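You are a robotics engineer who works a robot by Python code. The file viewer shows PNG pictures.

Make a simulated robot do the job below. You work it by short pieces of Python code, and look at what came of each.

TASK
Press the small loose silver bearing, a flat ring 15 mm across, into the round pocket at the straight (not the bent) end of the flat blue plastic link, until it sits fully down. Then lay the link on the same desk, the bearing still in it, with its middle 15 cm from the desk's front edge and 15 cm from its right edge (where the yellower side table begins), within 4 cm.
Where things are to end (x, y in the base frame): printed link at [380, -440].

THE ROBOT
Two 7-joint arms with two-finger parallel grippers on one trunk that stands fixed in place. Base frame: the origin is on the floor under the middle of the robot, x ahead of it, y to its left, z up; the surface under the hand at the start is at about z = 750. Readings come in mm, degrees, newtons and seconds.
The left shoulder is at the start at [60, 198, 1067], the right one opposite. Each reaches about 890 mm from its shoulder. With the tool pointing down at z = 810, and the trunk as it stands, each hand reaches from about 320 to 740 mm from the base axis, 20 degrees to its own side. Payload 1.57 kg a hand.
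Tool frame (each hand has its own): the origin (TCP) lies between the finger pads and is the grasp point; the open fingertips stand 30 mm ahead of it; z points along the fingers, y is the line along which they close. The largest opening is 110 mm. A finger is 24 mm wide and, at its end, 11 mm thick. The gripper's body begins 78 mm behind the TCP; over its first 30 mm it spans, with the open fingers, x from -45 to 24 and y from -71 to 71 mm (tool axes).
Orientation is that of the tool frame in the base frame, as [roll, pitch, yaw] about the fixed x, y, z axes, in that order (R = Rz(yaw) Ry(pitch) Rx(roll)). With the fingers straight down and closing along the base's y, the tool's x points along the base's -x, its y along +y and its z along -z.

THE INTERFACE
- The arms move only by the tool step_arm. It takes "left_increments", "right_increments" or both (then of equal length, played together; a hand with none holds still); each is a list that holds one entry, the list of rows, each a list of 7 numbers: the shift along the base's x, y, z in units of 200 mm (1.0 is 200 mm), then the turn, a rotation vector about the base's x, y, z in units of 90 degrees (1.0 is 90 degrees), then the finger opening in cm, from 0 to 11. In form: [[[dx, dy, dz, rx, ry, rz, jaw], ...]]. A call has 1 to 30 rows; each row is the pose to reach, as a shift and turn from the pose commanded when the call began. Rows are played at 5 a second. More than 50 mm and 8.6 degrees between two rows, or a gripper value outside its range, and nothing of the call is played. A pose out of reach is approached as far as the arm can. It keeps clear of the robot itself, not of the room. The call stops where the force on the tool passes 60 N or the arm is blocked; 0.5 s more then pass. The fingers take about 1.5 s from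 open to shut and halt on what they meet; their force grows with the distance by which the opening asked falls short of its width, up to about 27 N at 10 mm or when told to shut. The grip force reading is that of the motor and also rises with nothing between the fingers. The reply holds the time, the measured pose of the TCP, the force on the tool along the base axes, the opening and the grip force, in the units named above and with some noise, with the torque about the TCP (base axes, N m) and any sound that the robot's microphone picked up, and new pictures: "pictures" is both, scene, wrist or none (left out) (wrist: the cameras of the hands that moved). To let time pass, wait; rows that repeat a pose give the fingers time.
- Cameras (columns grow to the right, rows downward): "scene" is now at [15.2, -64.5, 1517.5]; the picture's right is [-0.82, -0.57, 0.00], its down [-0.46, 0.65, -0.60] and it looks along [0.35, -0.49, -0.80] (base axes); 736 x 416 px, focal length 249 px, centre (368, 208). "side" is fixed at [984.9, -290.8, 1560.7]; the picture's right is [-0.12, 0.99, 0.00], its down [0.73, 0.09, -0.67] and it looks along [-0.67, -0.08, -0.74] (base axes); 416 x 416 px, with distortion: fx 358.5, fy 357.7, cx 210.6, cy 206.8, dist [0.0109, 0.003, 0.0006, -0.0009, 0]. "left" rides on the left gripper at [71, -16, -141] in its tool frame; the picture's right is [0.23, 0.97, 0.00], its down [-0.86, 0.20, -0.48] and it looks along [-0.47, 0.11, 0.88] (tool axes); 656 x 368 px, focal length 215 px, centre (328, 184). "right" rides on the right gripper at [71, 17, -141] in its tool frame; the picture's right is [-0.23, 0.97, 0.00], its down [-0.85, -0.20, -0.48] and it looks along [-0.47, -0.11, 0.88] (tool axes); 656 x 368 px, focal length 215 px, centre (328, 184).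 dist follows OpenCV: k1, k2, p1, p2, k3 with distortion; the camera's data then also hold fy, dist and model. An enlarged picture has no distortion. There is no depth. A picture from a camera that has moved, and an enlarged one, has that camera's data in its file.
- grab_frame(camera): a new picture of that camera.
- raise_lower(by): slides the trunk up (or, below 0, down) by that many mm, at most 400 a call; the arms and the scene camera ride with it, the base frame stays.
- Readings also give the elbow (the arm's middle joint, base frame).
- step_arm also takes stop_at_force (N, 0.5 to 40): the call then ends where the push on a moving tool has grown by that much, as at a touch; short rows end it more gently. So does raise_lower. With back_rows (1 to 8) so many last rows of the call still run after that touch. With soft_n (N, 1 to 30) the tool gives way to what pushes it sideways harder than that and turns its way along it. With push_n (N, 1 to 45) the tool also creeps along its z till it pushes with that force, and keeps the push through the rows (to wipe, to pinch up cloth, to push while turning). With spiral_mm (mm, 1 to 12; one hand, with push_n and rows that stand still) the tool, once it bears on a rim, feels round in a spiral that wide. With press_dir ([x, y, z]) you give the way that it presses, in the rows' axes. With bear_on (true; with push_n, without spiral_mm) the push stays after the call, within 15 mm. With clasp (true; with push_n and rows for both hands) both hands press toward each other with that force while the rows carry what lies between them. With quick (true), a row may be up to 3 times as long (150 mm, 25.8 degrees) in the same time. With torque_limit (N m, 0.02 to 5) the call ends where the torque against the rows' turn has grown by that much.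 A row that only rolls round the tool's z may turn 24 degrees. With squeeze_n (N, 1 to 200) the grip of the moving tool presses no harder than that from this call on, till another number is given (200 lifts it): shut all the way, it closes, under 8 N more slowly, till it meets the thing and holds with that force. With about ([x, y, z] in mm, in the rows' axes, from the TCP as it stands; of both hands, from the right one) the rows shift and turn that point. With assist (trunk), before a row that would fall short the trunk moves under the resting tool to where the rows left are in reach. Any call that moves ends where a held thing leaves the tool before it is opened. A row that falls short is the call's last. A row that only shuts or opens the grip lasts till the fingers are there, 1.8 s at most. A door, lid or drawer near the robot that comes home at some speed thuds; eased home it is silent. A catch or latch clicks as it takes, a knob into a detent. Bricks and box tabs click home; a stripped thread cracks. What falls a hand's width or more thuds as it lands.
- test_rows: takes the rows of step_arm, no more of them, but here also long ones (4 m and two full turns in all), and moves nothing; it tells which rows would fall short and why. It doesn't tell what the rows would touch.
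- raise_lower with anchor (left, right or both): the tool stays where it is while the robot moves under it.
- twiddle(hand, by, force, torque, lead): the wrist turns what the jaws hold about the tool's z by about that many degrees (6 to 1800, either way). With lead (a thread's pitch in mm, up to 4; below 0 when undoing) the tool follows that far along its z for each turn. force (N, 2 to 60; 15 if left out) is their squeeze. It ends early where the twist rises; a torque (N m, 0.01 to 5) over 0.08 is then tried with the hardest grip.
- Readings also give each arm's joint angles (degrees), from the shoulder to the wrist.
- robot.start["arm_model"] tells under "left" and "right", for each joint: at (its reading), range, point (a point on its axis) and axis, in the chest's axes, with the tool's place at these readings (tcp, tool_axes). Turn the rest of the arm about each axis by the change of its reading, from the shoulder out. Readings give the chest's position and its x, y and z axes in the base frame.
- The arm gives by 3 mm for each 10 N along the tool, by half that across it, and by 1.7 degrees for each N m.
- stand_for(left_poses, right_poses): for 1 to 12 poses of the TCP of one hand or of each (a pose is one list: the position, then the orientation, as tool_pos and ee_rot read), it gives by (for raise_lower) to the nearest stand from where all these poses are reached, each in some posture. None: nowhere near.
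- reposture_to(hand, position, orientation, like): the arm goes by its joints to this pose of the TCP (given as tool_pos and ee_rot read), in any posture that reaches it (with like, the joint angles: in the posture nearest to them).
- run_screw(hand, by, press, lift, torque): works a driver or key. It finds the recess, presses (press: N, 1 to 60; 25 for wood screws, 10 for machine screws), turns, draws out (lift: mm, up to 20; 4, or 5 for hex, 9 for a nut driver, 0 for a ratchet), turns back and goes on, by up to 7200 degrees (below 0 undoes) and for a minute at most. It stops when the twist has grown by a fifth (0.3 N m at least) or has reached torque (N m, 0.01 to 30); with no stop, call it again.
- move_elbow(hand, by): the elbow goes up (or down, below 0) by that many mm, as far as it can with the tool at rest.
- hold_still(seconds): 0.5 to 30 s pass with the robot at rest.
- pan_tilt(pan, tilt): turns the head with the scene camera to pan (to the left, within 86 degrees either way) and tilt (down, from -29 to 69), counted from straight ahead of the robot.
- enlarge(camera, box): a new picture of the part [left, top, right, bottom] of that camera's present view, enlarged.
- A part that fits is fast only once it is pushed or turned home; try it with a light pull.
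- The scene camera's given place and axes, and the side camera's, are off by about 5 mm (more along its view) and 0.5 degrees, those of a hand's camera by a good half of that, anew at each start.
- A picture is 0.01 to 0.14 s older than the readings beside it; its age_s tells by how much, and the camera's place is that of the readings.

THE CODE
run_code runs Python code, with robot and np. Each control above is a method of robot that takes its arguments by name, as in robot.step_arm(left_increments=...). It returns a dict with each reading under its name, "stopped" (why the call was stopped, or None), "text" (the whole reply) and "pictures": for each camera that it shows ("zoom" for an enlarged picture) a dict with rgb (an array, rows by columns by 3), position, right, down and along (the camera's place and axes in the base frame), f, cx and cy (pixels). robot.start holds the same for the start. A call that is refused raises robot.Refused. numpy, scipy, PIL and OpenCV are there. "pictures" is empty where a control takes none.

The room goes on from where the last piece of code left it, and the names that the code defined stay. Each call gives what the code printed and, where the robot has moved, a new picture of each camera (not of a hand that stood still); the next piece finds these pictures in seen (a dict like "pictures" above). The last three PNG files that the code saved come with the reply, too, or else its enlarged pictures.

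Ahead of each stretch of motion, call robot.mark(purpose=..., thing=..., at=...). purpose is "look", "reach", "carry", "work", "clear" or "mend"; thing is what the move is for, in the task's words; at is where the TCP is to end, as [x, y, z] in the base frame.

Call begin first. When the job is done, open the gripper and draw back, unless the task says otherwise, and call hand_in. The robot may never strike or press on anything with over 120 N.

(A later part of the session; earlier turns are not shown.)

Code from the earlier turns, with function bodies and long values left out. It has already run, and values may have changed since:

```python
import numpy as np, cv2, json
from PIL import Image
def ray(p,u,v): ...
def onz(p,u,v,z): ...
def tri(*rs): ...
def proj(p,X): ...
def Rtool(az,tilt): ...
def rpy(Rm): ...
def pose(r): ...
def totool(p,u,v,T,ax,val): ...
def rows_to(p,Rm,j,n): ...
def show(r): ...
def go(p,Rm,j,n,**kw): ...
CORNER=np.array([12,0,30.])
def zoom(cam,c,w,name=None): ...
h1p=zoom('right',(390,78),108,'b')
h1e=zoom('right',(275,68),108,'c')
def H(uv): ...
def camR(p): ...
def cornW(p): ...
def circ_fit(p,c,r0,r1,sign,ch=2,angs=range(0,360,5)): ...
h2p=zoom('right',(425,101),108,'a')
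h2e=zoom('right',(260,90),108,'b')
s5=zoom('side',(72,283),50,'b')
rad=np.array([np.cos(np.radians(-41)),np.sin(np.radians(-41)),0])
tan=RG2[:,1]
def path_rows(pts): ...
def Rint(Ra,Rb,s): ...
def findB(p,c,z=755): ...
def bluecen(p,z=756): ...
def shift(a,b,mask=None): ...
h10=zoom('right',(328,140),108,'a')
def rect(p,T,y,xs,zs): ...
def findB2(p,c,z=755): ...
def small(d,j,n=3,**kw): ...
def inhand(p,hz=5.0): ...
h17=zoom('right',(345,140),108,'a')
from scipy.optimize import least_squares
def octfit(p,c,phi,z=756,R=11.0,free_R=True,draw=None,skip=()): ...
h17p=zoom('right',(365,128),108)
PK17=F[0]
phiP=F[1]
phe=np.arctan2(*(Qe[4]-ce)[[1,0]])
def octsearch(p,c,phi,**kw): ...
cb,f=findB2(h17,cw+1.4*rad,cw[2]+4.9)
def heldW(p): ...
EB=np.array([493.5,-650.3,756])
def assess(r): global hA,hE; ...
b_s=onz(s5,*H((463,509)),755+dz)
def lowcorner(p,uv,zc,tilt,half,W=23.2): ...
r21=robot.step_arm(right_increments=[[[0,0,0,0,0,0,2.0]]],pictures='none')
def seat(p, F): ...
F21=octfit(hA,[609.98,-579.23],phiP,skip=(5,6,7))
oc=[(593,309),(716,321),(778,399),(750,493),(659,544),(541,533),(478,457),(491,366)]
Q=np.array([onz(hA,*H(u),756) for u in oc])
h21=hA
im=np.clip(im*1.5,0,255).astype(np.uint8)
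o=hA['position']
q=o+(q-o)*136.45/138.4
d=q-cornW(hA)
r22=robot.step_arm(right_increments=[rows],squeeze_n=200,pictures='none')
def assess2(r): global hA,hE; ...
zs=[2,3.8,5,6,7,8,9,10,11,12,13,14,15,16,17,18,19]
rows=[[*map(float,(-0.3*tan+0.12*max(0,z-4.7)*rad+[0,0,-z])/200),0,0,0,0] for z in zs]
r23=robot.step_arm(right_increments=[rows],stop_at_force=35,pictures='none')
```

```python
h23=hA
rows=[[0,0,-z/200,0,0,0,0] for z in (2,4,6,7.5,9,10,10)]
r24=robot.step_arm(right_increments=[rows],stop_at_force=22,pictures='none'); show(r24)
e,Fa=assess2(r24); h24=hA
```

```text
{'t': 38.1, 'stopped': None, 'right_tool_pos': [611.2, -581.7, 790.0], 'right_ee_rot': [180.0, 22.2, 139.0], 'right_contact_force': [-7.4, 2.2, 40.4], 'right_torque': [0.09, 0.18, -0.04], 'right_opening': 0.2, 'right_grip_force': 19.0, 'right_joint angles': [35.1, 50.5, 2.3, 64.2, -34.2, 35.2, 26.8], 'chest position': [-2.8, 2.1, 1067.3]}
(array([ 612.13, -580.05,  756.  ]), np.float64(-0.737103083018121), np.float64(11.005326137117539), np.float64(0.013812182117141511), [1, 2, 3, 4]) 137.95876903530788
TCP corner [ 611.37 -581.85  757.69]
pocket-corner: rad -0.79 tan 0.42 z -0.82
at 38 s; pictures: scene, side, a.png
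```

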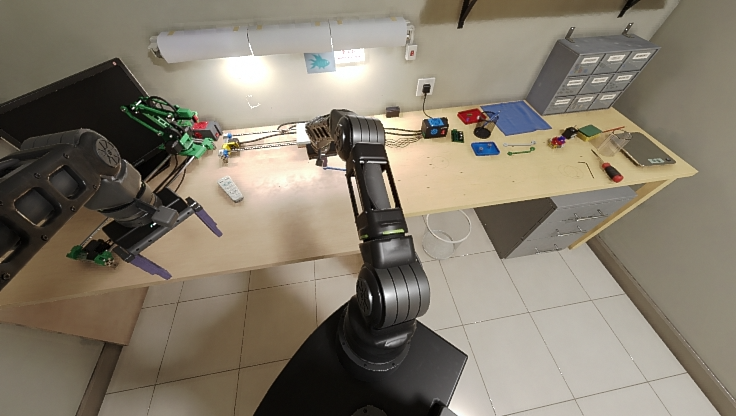

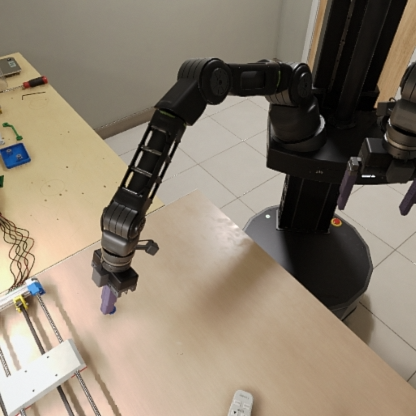

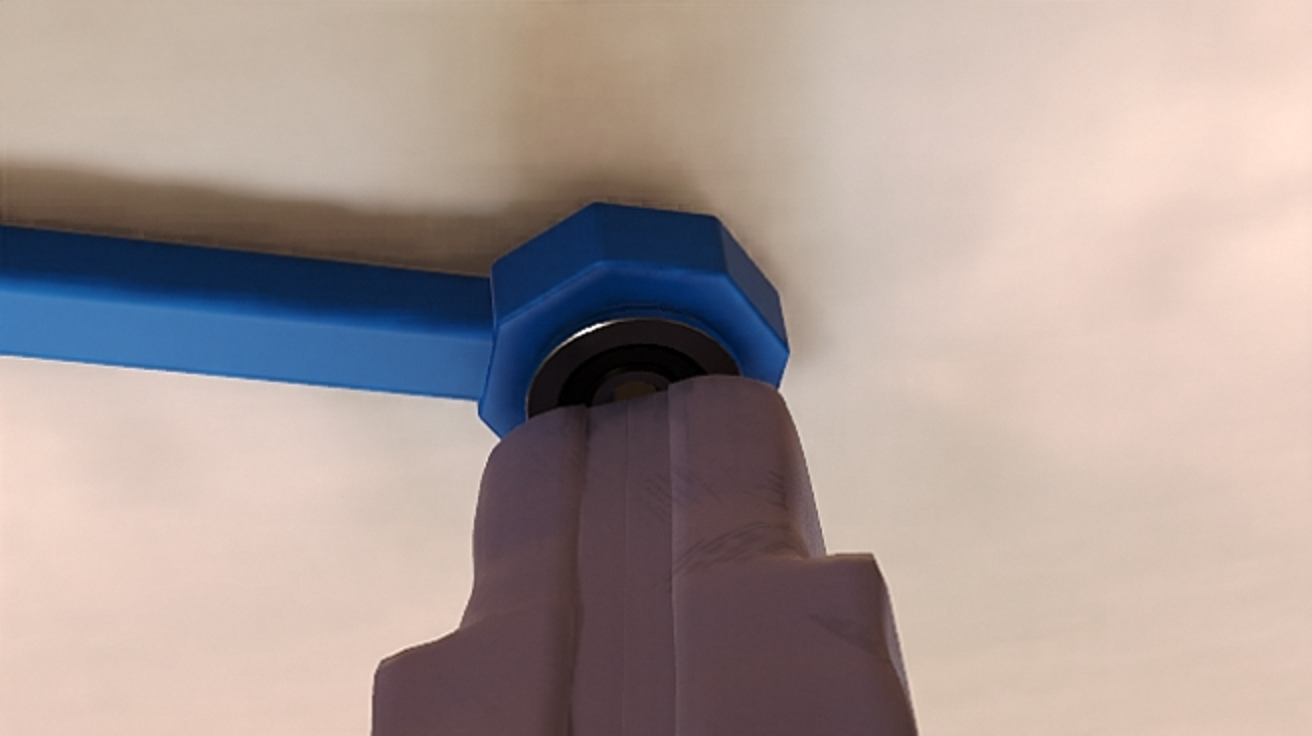

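```python
rows=[[*map(float,(-1.7*s*rad+[0,0,z])/200),0,0,0,j] for s,z,j in ((0,5,0),(0.15,12,0),(0.7,19,0),(1,25,0),(1,28,2.1),(1,29,2.1))]
r25=robot.step_arm(right_increments=[rows],pictures='none'); show(r25)
e,Fa=assess2(r25); h25=hA; print(seat(hA,Fa))
def holefit(p,c):
    im=p['rgb'].astype(float); m=(im[...,0]-im[...,2]>-8)&(im[...,0]>45)
    n,lab=cv2.connectedComponents(m.astype(np.uint8)); u=proj(p,[c[0],c[1],751.5]).round().astype(int); reg=lab==lab[u[1],u[0]]
    cn=cv2.findContours(reg.astype(np.uint8),cv2.RETR_EXTERNAL,cv2.CHAIN_APPROX_NONE)[0][0][:,0]
    v=(np.array(c)-p['position'])[:2]; v/=np.linalg.norm(v)
    def res(q):
        out=[]
        for uv in cn:
            a=np.linalg.norm(onz(p,*uv,750)[:2]-q[:2]); b=np.linalg.norm(onz(p,*uv,q[3])[:2]-q[:2]); out.append(max(a,b)-q[2])
        return out
    s=least_squares(res,[c[0],c[1],4,752.7],loss='cauchy',f_scale=0.08); return s.x,np.std(s.fun),np.array(c[:2])
for p,c_,ph_ in ((h1p,PK17,phiP),(h2p,PK17,phiP),(h17p,PK17,phiP),(h10,PK17,phiP),(h1e,EB,phe),(h2e,EB,phe)):
    F=octsearch(p,c_,ph_); print(holefit(p,F[0]))
```

```text
{'t': 39.8, 'stopped': None, 'right_tool_pos': [609.2, -580.2, 796.6], 'right_ee_rot': [179.7, 21.2, 138.9], 'right_contact_force': [0.2, -0.1, 0.0], 'right_torque': [0.0, 0.02, 0.0], 'right_opening': 21.2, 'right_grip_force': 0.2, 'right_joint angles': [35.1, 49.0, 2.7, 65.2, -33.3, 36.7, 26.0], 'chest position': [0.9, -2.0, 1066.9]}
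(array([ 609.71, -578.97,  756.  ]), np.float64(-0.7404716590010473), np.float64(11.081418811212426), np.float64(0.01985104119221777), [0, 1, 2, 3, 4]) 138.26086222291656
TCP corner [ 609.05 -579.86  764.29]
pocket-corner: rad 0.29 tan 0.73 z -6.72
(np.float64(2.3), array([-0.04, -0.04]), (np.float64(10.844), np.float64(0.026), np.int64(54)), array([ 609.67, -579.01,  758.3 ]))
(array([ 609.33, -578.03,    3.77,  752.94]), np.float64(0.04982637446231909), array([ 609.31, -578.04]))
(array([ 609.1 , -578.8 ,    3.89,  753.36]), np.float64(0.040936712396841664), array([ 609.3 , -578.85]))
(array([ 610.05, -578.14,    3.79,  753.06]), np.float64(0.1709900973590317), array([ 610.07, -578.19]))
(array([ 611.04, -578.88,    3.84,  753.19]), np.float64(0.1950623924431904), array([ 611.12, -578.93]))
(array([ 492.32, -650.69,    3.77,  752.68]), np.float64(0.20751519800864796), array([ 492.29, -650.63]))
(array([ 492.34, -651.31,    3.85,  753.02]), np.float64(0.34364843329437905), array([ 492.34, -651.36]))
at 40 s; pictures: scene, right, side, a.png
```

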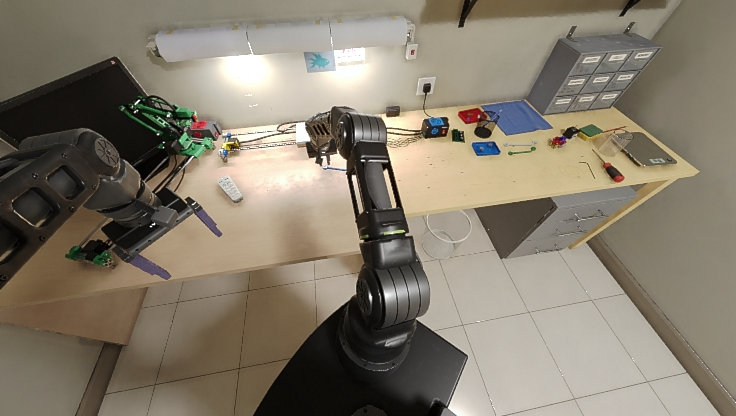

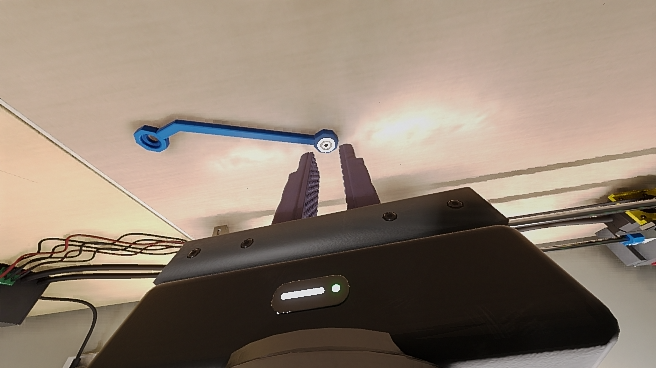

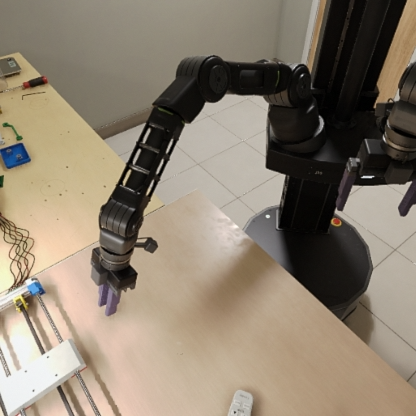

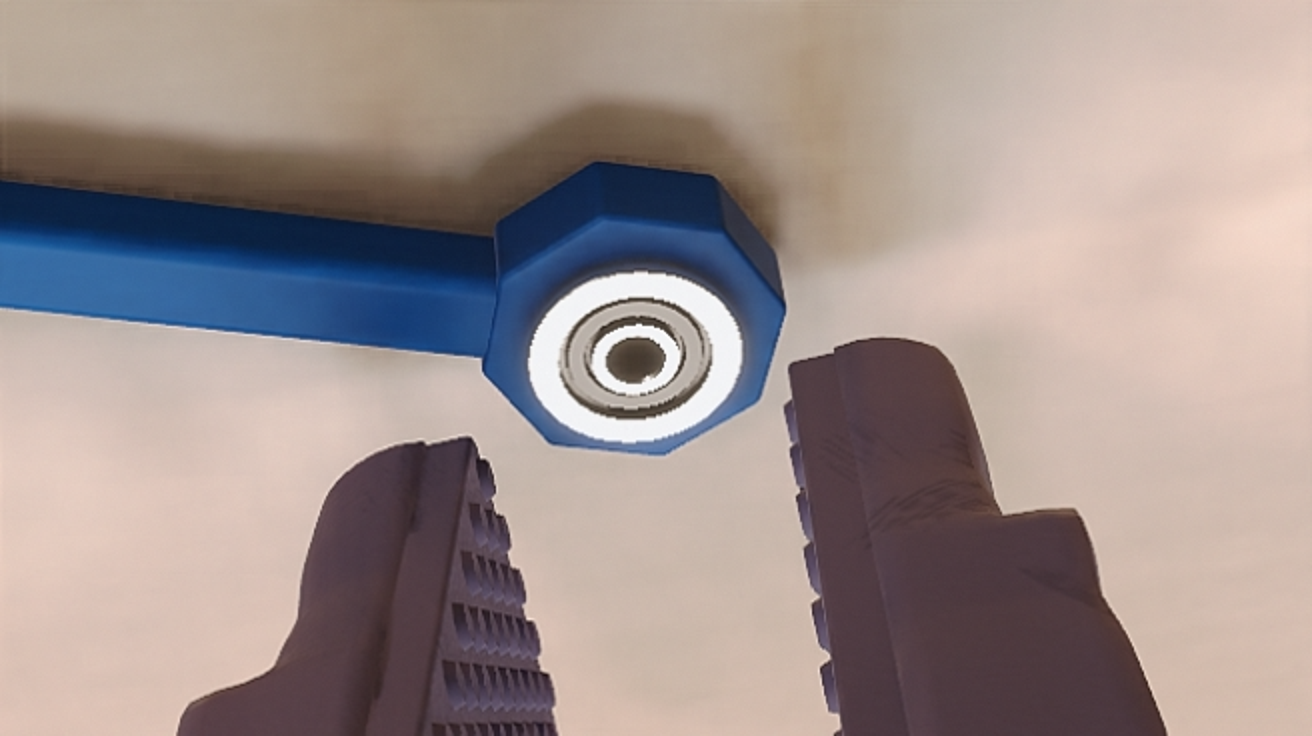

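```python
def overlay(p,c,circs,name,k=5,g=1.6):
    im=cv2.resize(p['rgb'],None,fx=k,fy=k,interpolation=cv2.INTER_CUBIC); im=np.clip(im*g,0,255).astype(np.uint8)
    for R_,dz_,col in circs:
        for a in np.arange(0,6.28,0.1):
            u=(proj(p,np.array(c)+[R_*np.cos(a),R_*np.sin(a),dz_])+.5)*k-.5; cv2.circle(im,tuple(int(round(v)) for v in u),1,col,-1)
    u=(proj(p,c)*k).astype(int); Image.fromarray(im[max(0,u[1]-480):u[1]+280,u[0]-420:u[0]+420]).save(name)
overlay(h17,cb,[(7.5,0,(255,0,0)),(7.5,-1,(255,0,255)),(6.5,-4,(0,255,255)),(6.5,-5,(0,255,0))],'a.png')
overlay(s5,b_s,[(7.5,0,(255,0,0)),(6.5,-4,(0,255,255)),(6.5,-5,(0,255,0))],'b.png',k=9,g=1.1)
overlay(h25,seat(h25,Fa)[3],[],'c.png',g=2.0)
```

```text
at 40 s; pictures: a.png, b.png, c.png
```

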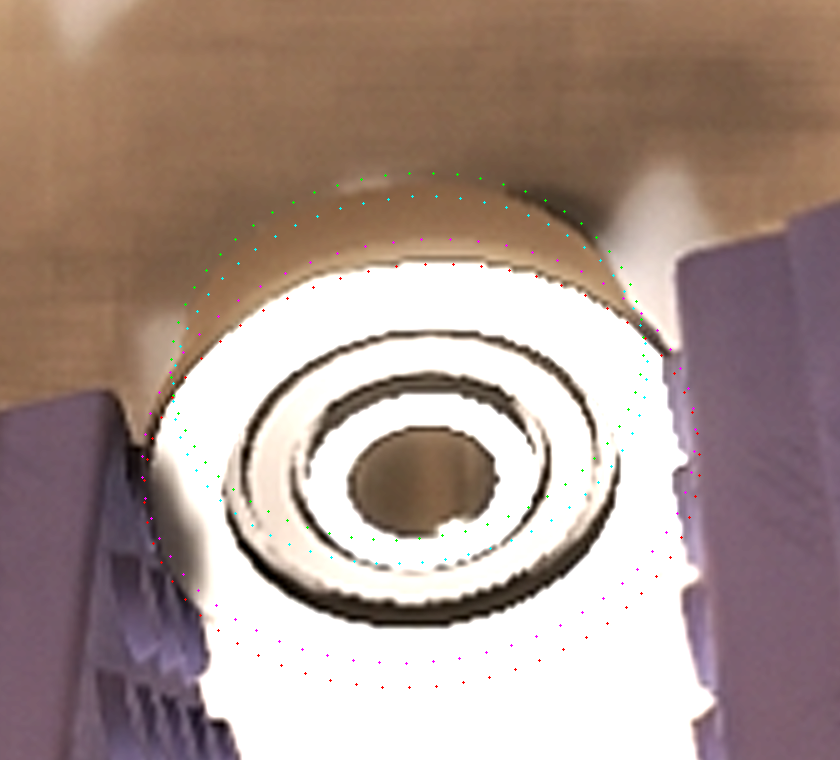

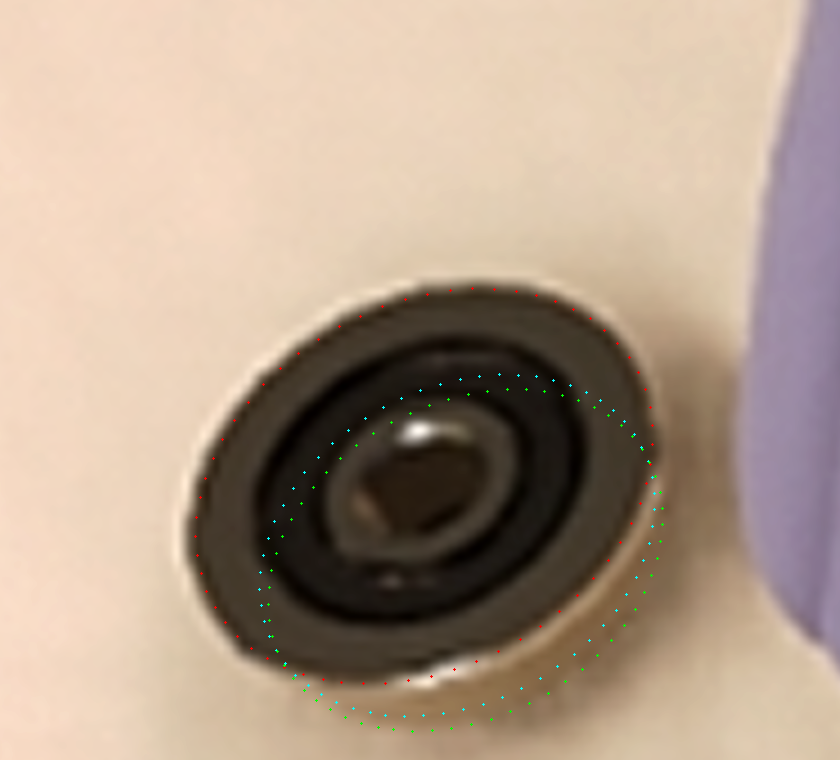

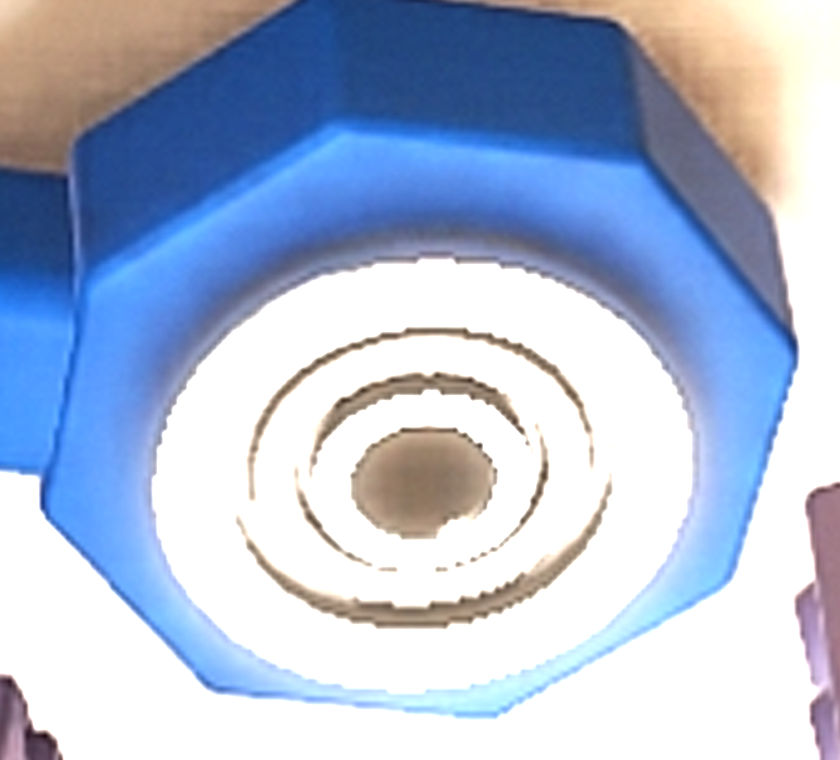

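```python
d=0.5*rad+0.6*tan
rows=[[*map(float,(d+[0,0,-z])/200),0,0,0,1.8] for z in (2,4,5.5,6.4,7,7.6,8.2,8.8,9.4,10)]
r26=robot.step_arm(right_increments=[rows],stop_at_force=2,pictures='none'); show(r26)
e,Fa=assess2(r26); h26=hA; h26e=hE; print(seat(hA,Fa),inhand(hA,2.0)); c26=zoom('scene',(335,165),50,'c'); s26=zoom('side',(106,288),68)
```

```text
{'t': 42.0, 'stopped': "stopped in row 8 (right hand): the force on the tool changed by as much as was asked; the commanded pose now lies on the row's line, as far along as the tool got", 'right_tool_pos': [610.0, -580.1, 788.5], 'right_ee_rot': [-179.9, 21.7, 139.0], 'right_contact_force': [-0.5, -0.1, 0.9], 'right_torque': [-0.01, 0.01, -0.01], 'right_opening': 18.1, 'right_grip_force': 0.1, 'right_joint angles': [34.8, 49.8, 2.1, 65.0, -33.7, 35.6, 26.6], 'chest position': [0.8, -1.9, 1066.9]}
  > stopped in row 8 (right hand): the force on the tool changed by as much as was asked; the commanded pose now lies on the row's line, as far along as the tool got
(array([ 609.71, -579.09,  756.  ]), np.float64(-0.740608463191018), np.float64(11.011501613594335), np.float64(0.12913829564750282), [0, 1, 2, 3, 4]) 137.5194058549426
TCP corner [ 609.92 -580.1   756.19]
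pocket-corner: rad -0.53 tan -0.23 z 0.09
(np.float64(2.27), array([-0.02, -0.02]), (np.float64(10.775), np.float64(0.032), np.int64(58)), array([ 609.69, -579.11,  758.27])) (np.float64(-0.24), np.float64(-0.3), np.float64(10.684), np.float64(0.029), np.float64(756.93))
at 42 s; pictures: scene, right, side, a.png, c.png
```

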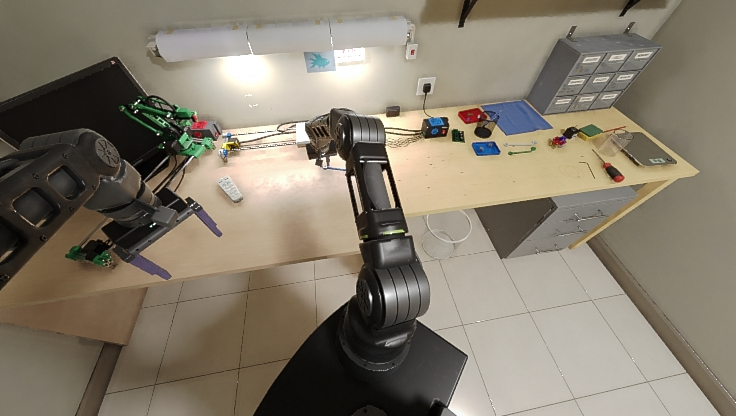

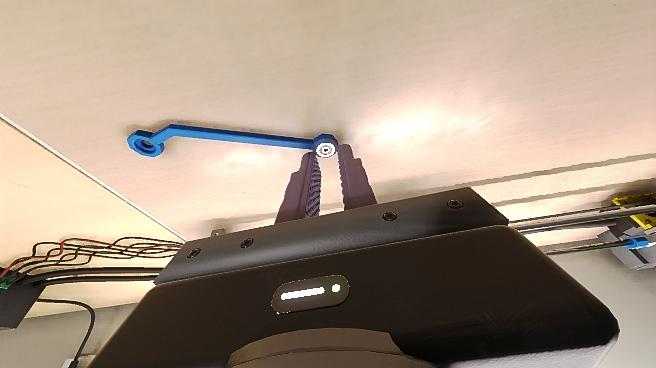

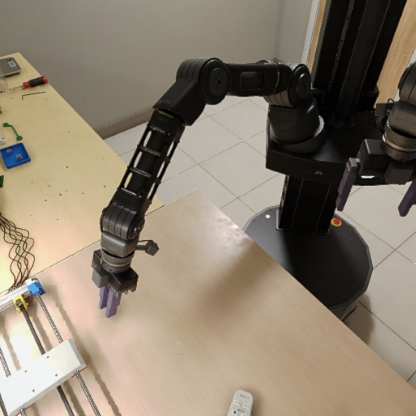

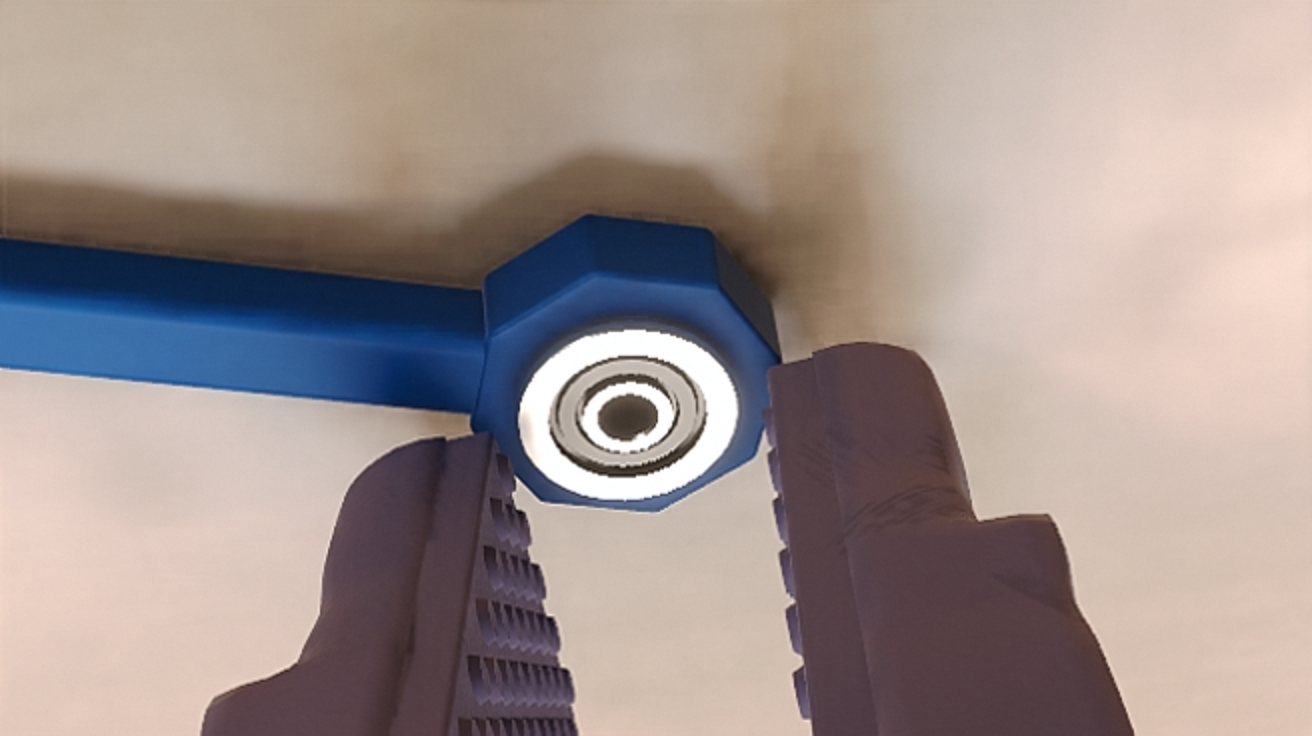

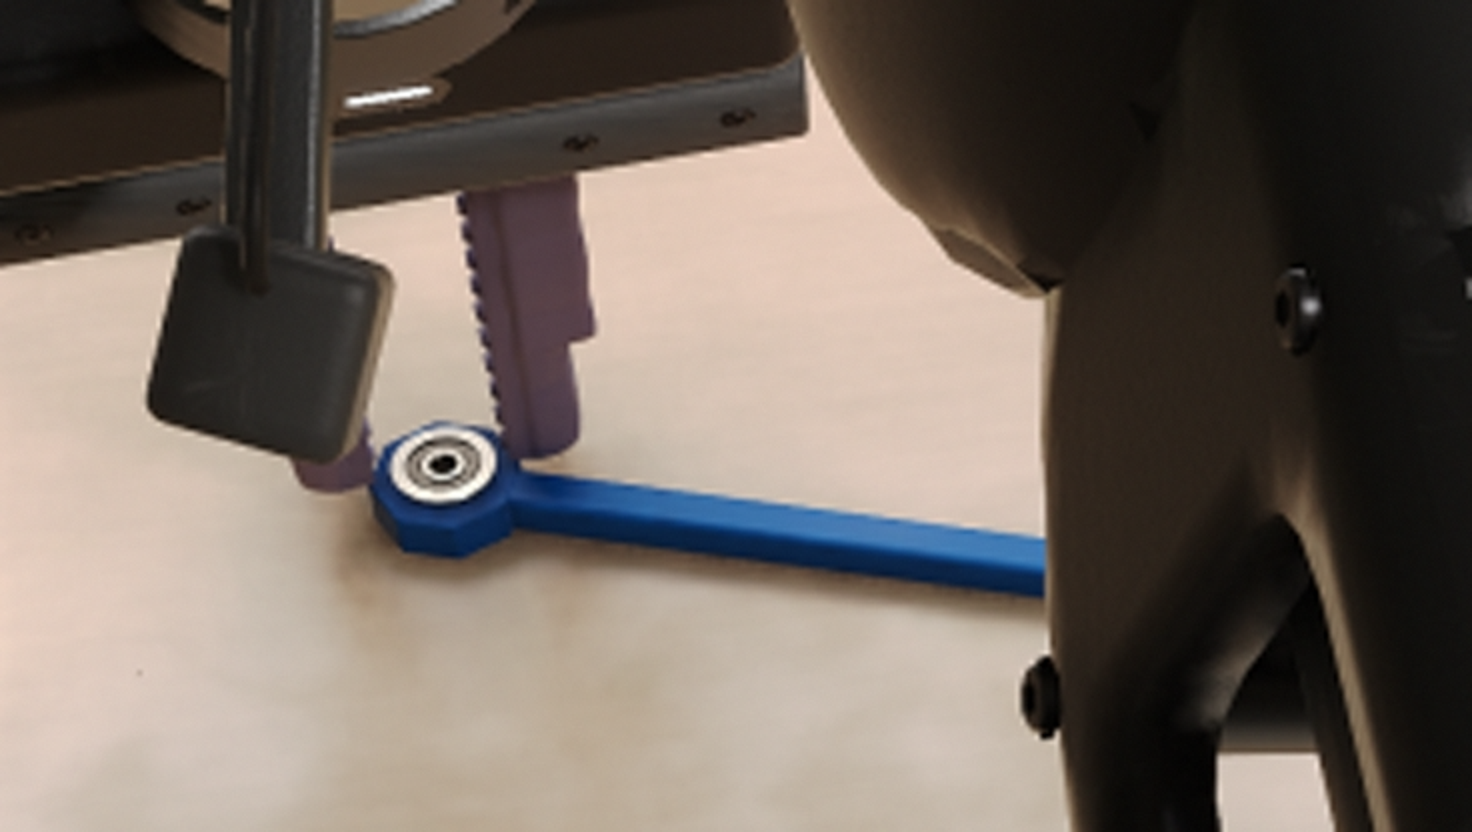

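```python
r27=robot.step_arm(right_increments=[[[0,0,0,0,0,0,0]]],squeeze_n=4,pictures='none'); show(r27)
h27=zoom('right',(328,146),108,'b')
if r27['right_opening']>13:
    r28=robot.step_arm(right_increments=[[[0,0,1.2/200,0,0,0,0],[0,0,2.6/200,0,0,0,0],[0,0,2.6/200,0,0,0,0]]],pictures='none'); show(r28)
    e,Fa=assess2(r28); h28=hA; print(seat(hA,Fa),inhand(hA,2.0)); c28=zoom('scene',(335,165),50,'c')
```

```text
{'t': 43.3, 'stopped': None, 'right_tool_pos': [608.7, -580.5, 789.4], 'right_ee_rot': [180.0, 21.4, 138.9], 'right_contact_force': [0.3, -0.7, 1.3], 'right_torque': [0.0, 0.0, -0.02], 'right_opening': 14.9, 'right_grip_force': 3.5, 'right_joint angles': [34.8, 49.8, 2.1, 65.0, -33.6, 35.9, 26.5], 'chest position': [0.8, -1.9, 1066.9]}
{'t': 44.4, 'stopped': None, 'right_tool_pos': [610.3, -580.9, 790.7], 'right_ee_rot': [180.0, 21.4, 138.9], 'right_contact_force': [0.0, -0.4, -0.4], 'right_torque': [0.02, 0.01, -0.01], 'right_opening': 14.9, 'right_grip_force': 3.6, 'right_joint angles': [34.8, 49.4, 2.1, 65.3, -33.5, 36.0, 26.5], 'chest position': [0.9, -2.0, 1066.9]}
(array([ 609.15, -578.4 ,  756.  ]), np.float64(-0.7320910719622088), np.float64(10.898725573983292), np.float64(0.01754711107401248), [1, 2, 3, 4]) 136.38621087522165
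TCP corner [ 610.13 -580.75  758.39]
pocket-corner: rad -0.58 tan 0.13 z -2.39
(np.float64(5.14), array([-0.02, -0.02]), (np.float64(10.898), np.float64(0.033), np.int64(58)), array([ 609.12, -578.42,  761.14])) (np.float64(0.07), np.float64(0.02), np.float64(10.692), np.float64(0.029), np.float64(758.28))
at 44 s; pictures: scene, right, side, b.png, a.png, c.png
```

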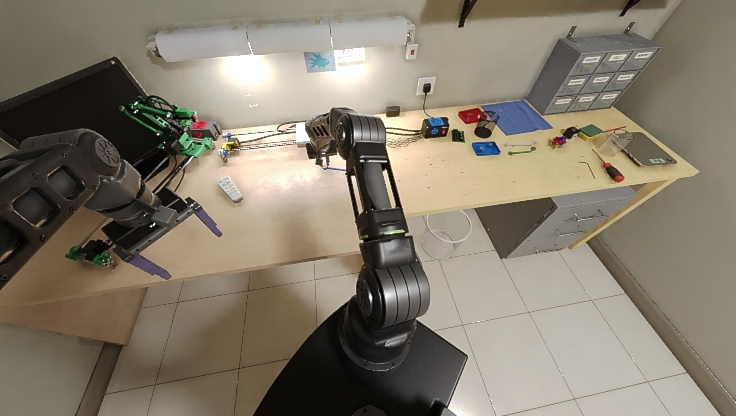

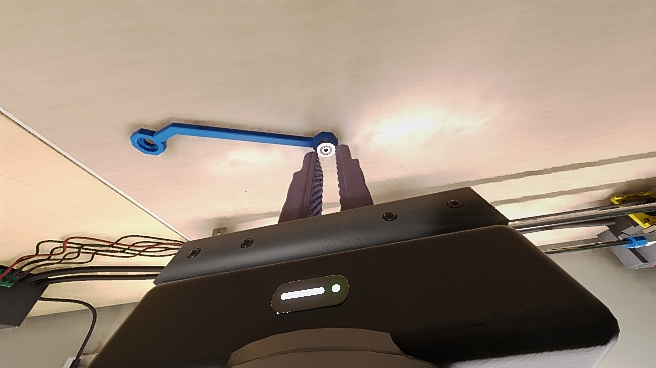

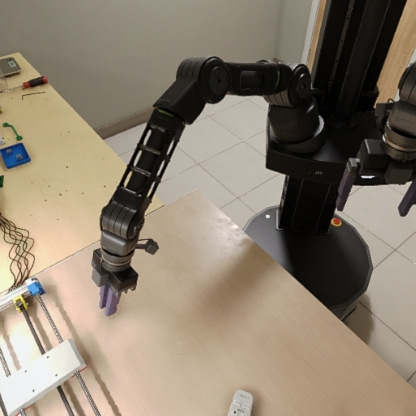

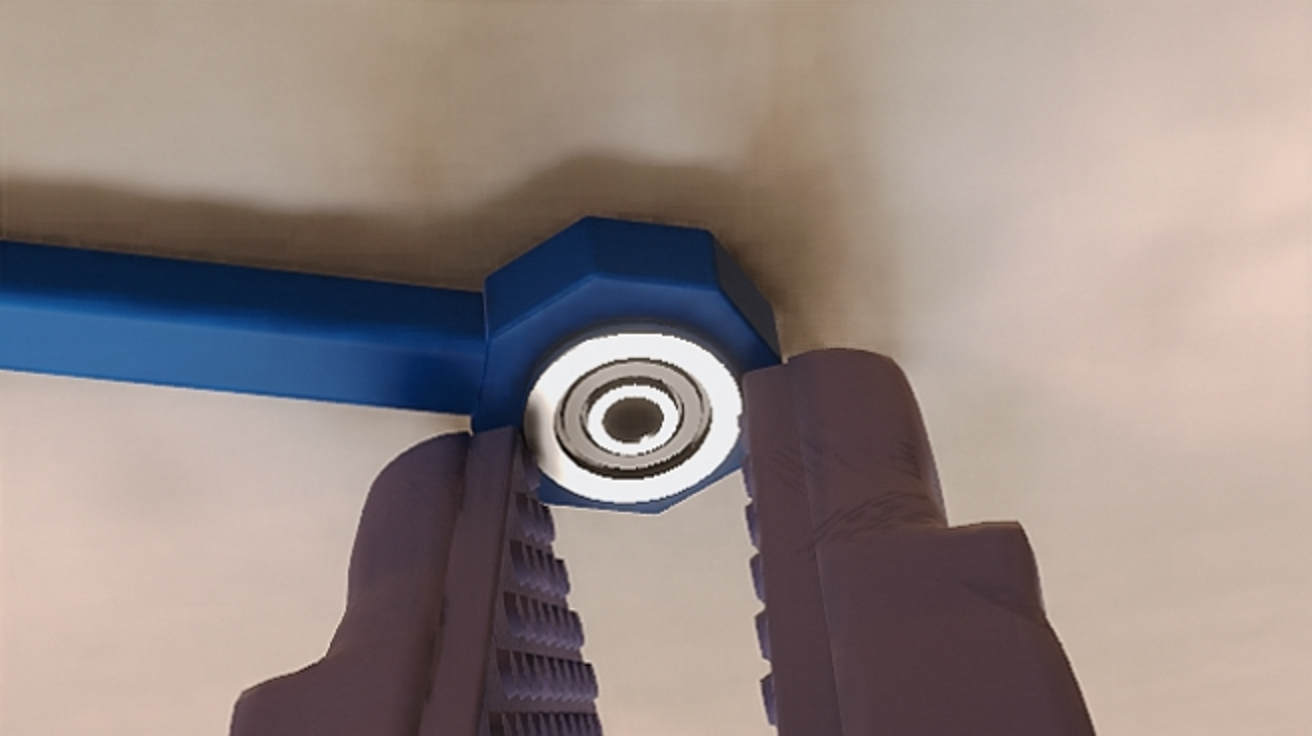

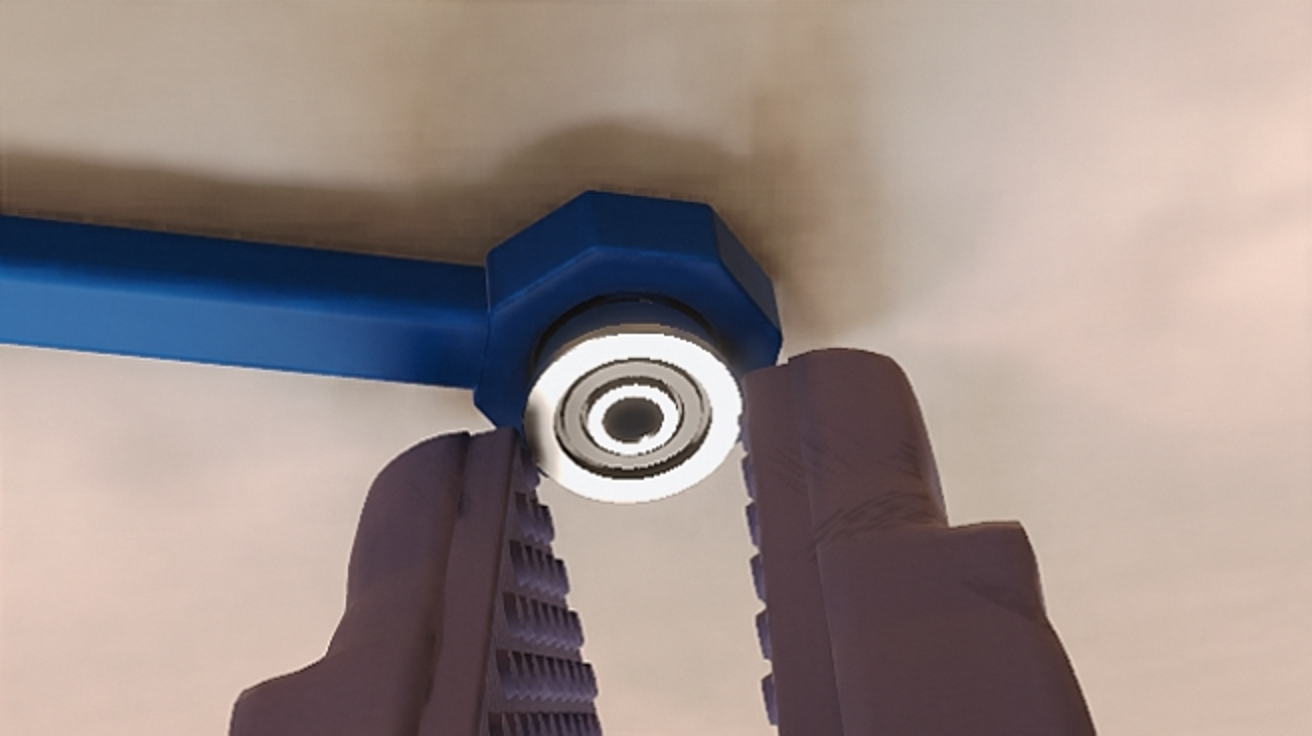

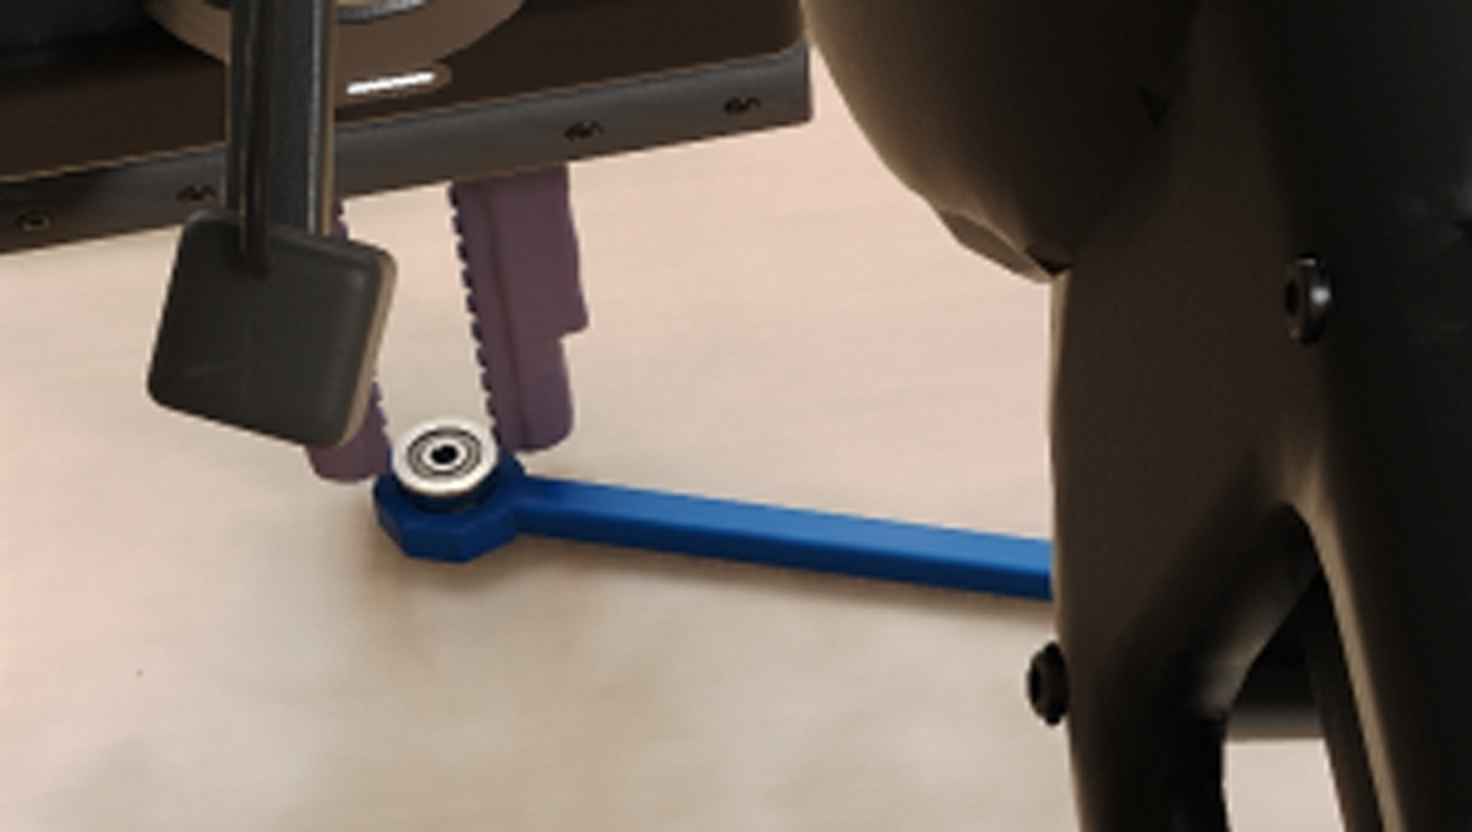

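```python
def rectz(p,c,z,w=13,k=24):
    g=np.arange(-w,w,1/k); A,B_=np.meshgrid(g,g)
    X=np.array([c[0],c[1],z])+A[...,None]*tan+B_[...,None]*rad; D=X-p['position']; zz=D@p['along']
    u=p['cx']+p['f']*(D@p['right'])/zz; v=p['cy']+p['f']*(D@p['down'])/zz
    im=cv2.remap(p['rgb'],u.astype(np.float32),v.astype(np.float32),cv2.INTER_CUBIC); im=(255*(im/255.)**0.55).astype(np.uint8)
    for R_ in (7.5,5.4,2):
        for a in np.arange(0,6.28,0.12): cv2.circle(im,(int(round((w+R_*np.cos(a))*k)),int(round((w+R_*np.sin(a))*k))),1,(255,0,0),-1)
    return im
ims=[]
for p in (h21,h23,h24,h25):
    F=octsearch(p,Fa[0],phiP,skip=(0,5,6,7)); print(F); ims.append(rectz(p,F[0],758,w=10))
    if p is h21 or p is h25: print(seat(p,F))
F=octsearch(h27,Fa[0],phiP,skip=(0,5,6,7)); print(F,seat(h27,F))
Image.fromarray(np.vstack([np.hstack(ims[:2]),np.hstack(ims[2:])])).save('a.png')
```

```text
(array([ 609.95, -579.11,  756.  ]), np.float64(-0.7350716515663658), np.float64(11.053236455149571), np.float64(0.19850817534730464), [1, 2, 3, 4])
(np.float64(2.21), array([-0.08, -0.07]), (np.float64(10.856), np.float64(0.029), np.int64(56)), array([ 609.87, -579.18,  758.21]))
(array([ 611.03, -580.26,  756.  ]), np.float64(-0.7390883650999754), np.float64(10.985084046824644), np.float64(0.016454431297127925), [1, 2, 3, 4])
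(array([ 612.14, -580.06,  756.  ]), np.float64(-0.7362315021796595), np.float64(11.00892563514751), np.float64(0.014153331680092389), [1, 2, 3, 4])
(array([ 609.71, -578.95,  756.  ]), np.float64(-0.736950609422486), np.float64(11.070417974030093), np.float64(0.01838693916354649), [1, 2, 3, 4])
(np.float64(2.32), array([-0.05, -0.05]), (np.float64(10.841), np.float64(0.026), np.int64(53)), array([ 609.66, -579.  ,  758.32]))
(array([ 610.69, -579.15,  756.  ]), np.float64(-0.7190460527202484), np.float64(10.87248350812439), np.float64(0.19940017618328482), [1, 2, 3, 4]) (np.float64(2.73), array([0.2 , 0.18]), (np.float64(10.85), np.float64(0.029), np.int64(56)), array([ 610.89, -578.97,  758.73]))
at 44 s; pictures: a.png
```

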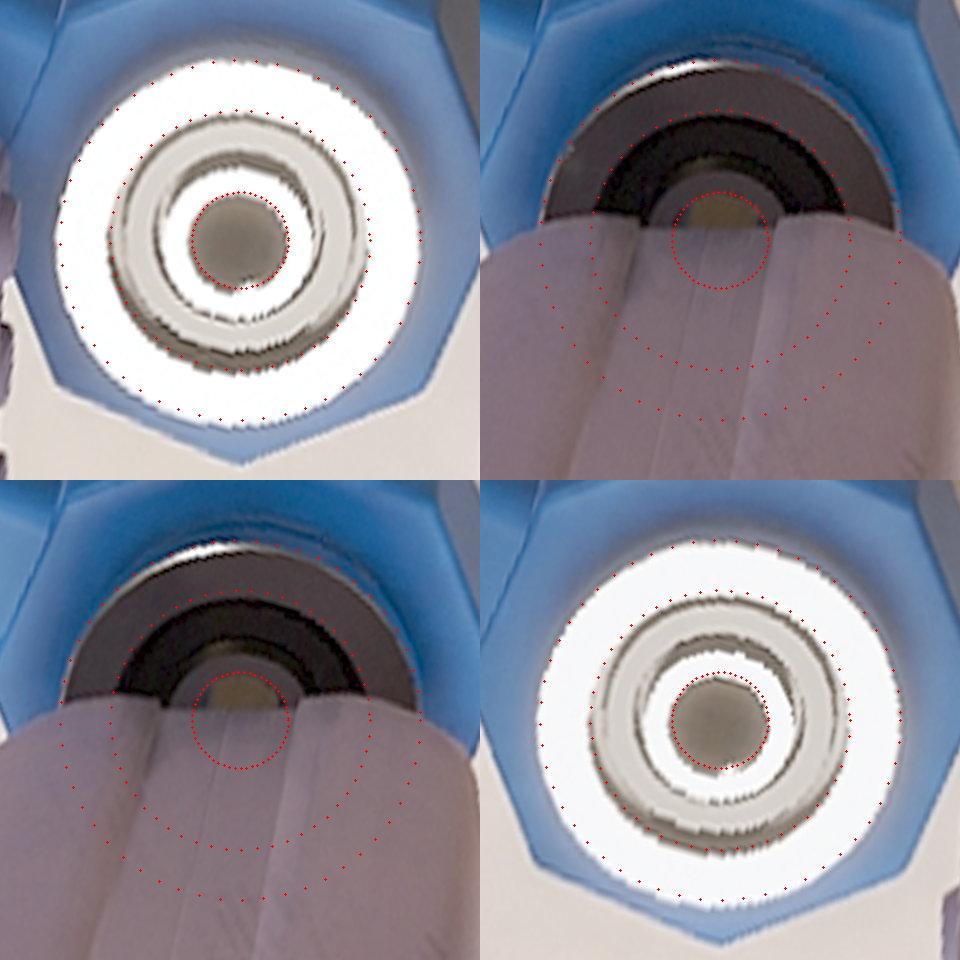

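```python
cw=cornW(h28); cb2,f=findB2(h28,cw,cw[2]+2.0); Bheld=camR(h28).T@(cb2-h28['position'])
robot.mark(purpose='work',thing='silver bearing',at=[610.0,-580.5,788.5])
rows=[[0,0,z/200,0,0,0,0] for z in (1,3,5.5,7.5,8.5)]
r29=robot.step_arm(right_increments=[rows],pictures='none'); show(r29)
e,Fa=assess2(r29); print(inhand(hA,2.0)); c29=zoom('scene',(335,165),50,'c')
```

```text
{'t': 45.6, 'stopped': None, 'right_tool_pos': [608.9, -581.3, 800.8], 'right_ee_rot': [180.0, 21.4, 138.9], 'right_contact_force': [0.1, 0.0, -0.5], 'right_torque': [-0.02, -0.03, 0.0], 'right_opening': 14.9, 'right_grip_force': 3.1, 'right_joint angles': [34.7, 48.6, 2.3, 65.4, -33.3, 36.7, 26.2], 'chest position': [0.9, -2.0, 1066.9]}
(array([ 610.13, -579.13,  756.  ]), np.float64(-0.7363919796870703), np.float64(11.107923705982065), np.float64(0.02196082303530164), [0, 1, 2, 3, 4]) 138.64863827520534
TCP corner [ 608.73 -581.15  768.49]
pocket-corner: rad -0.78 tan 0.27 z -10.30
(np.float64(0.07), np.float64(0.03), np.float64(10.692), np.float64(0.03), np.float64(768.62))
at 46 s; pictures: scene, right, side, a.png, c.png
```

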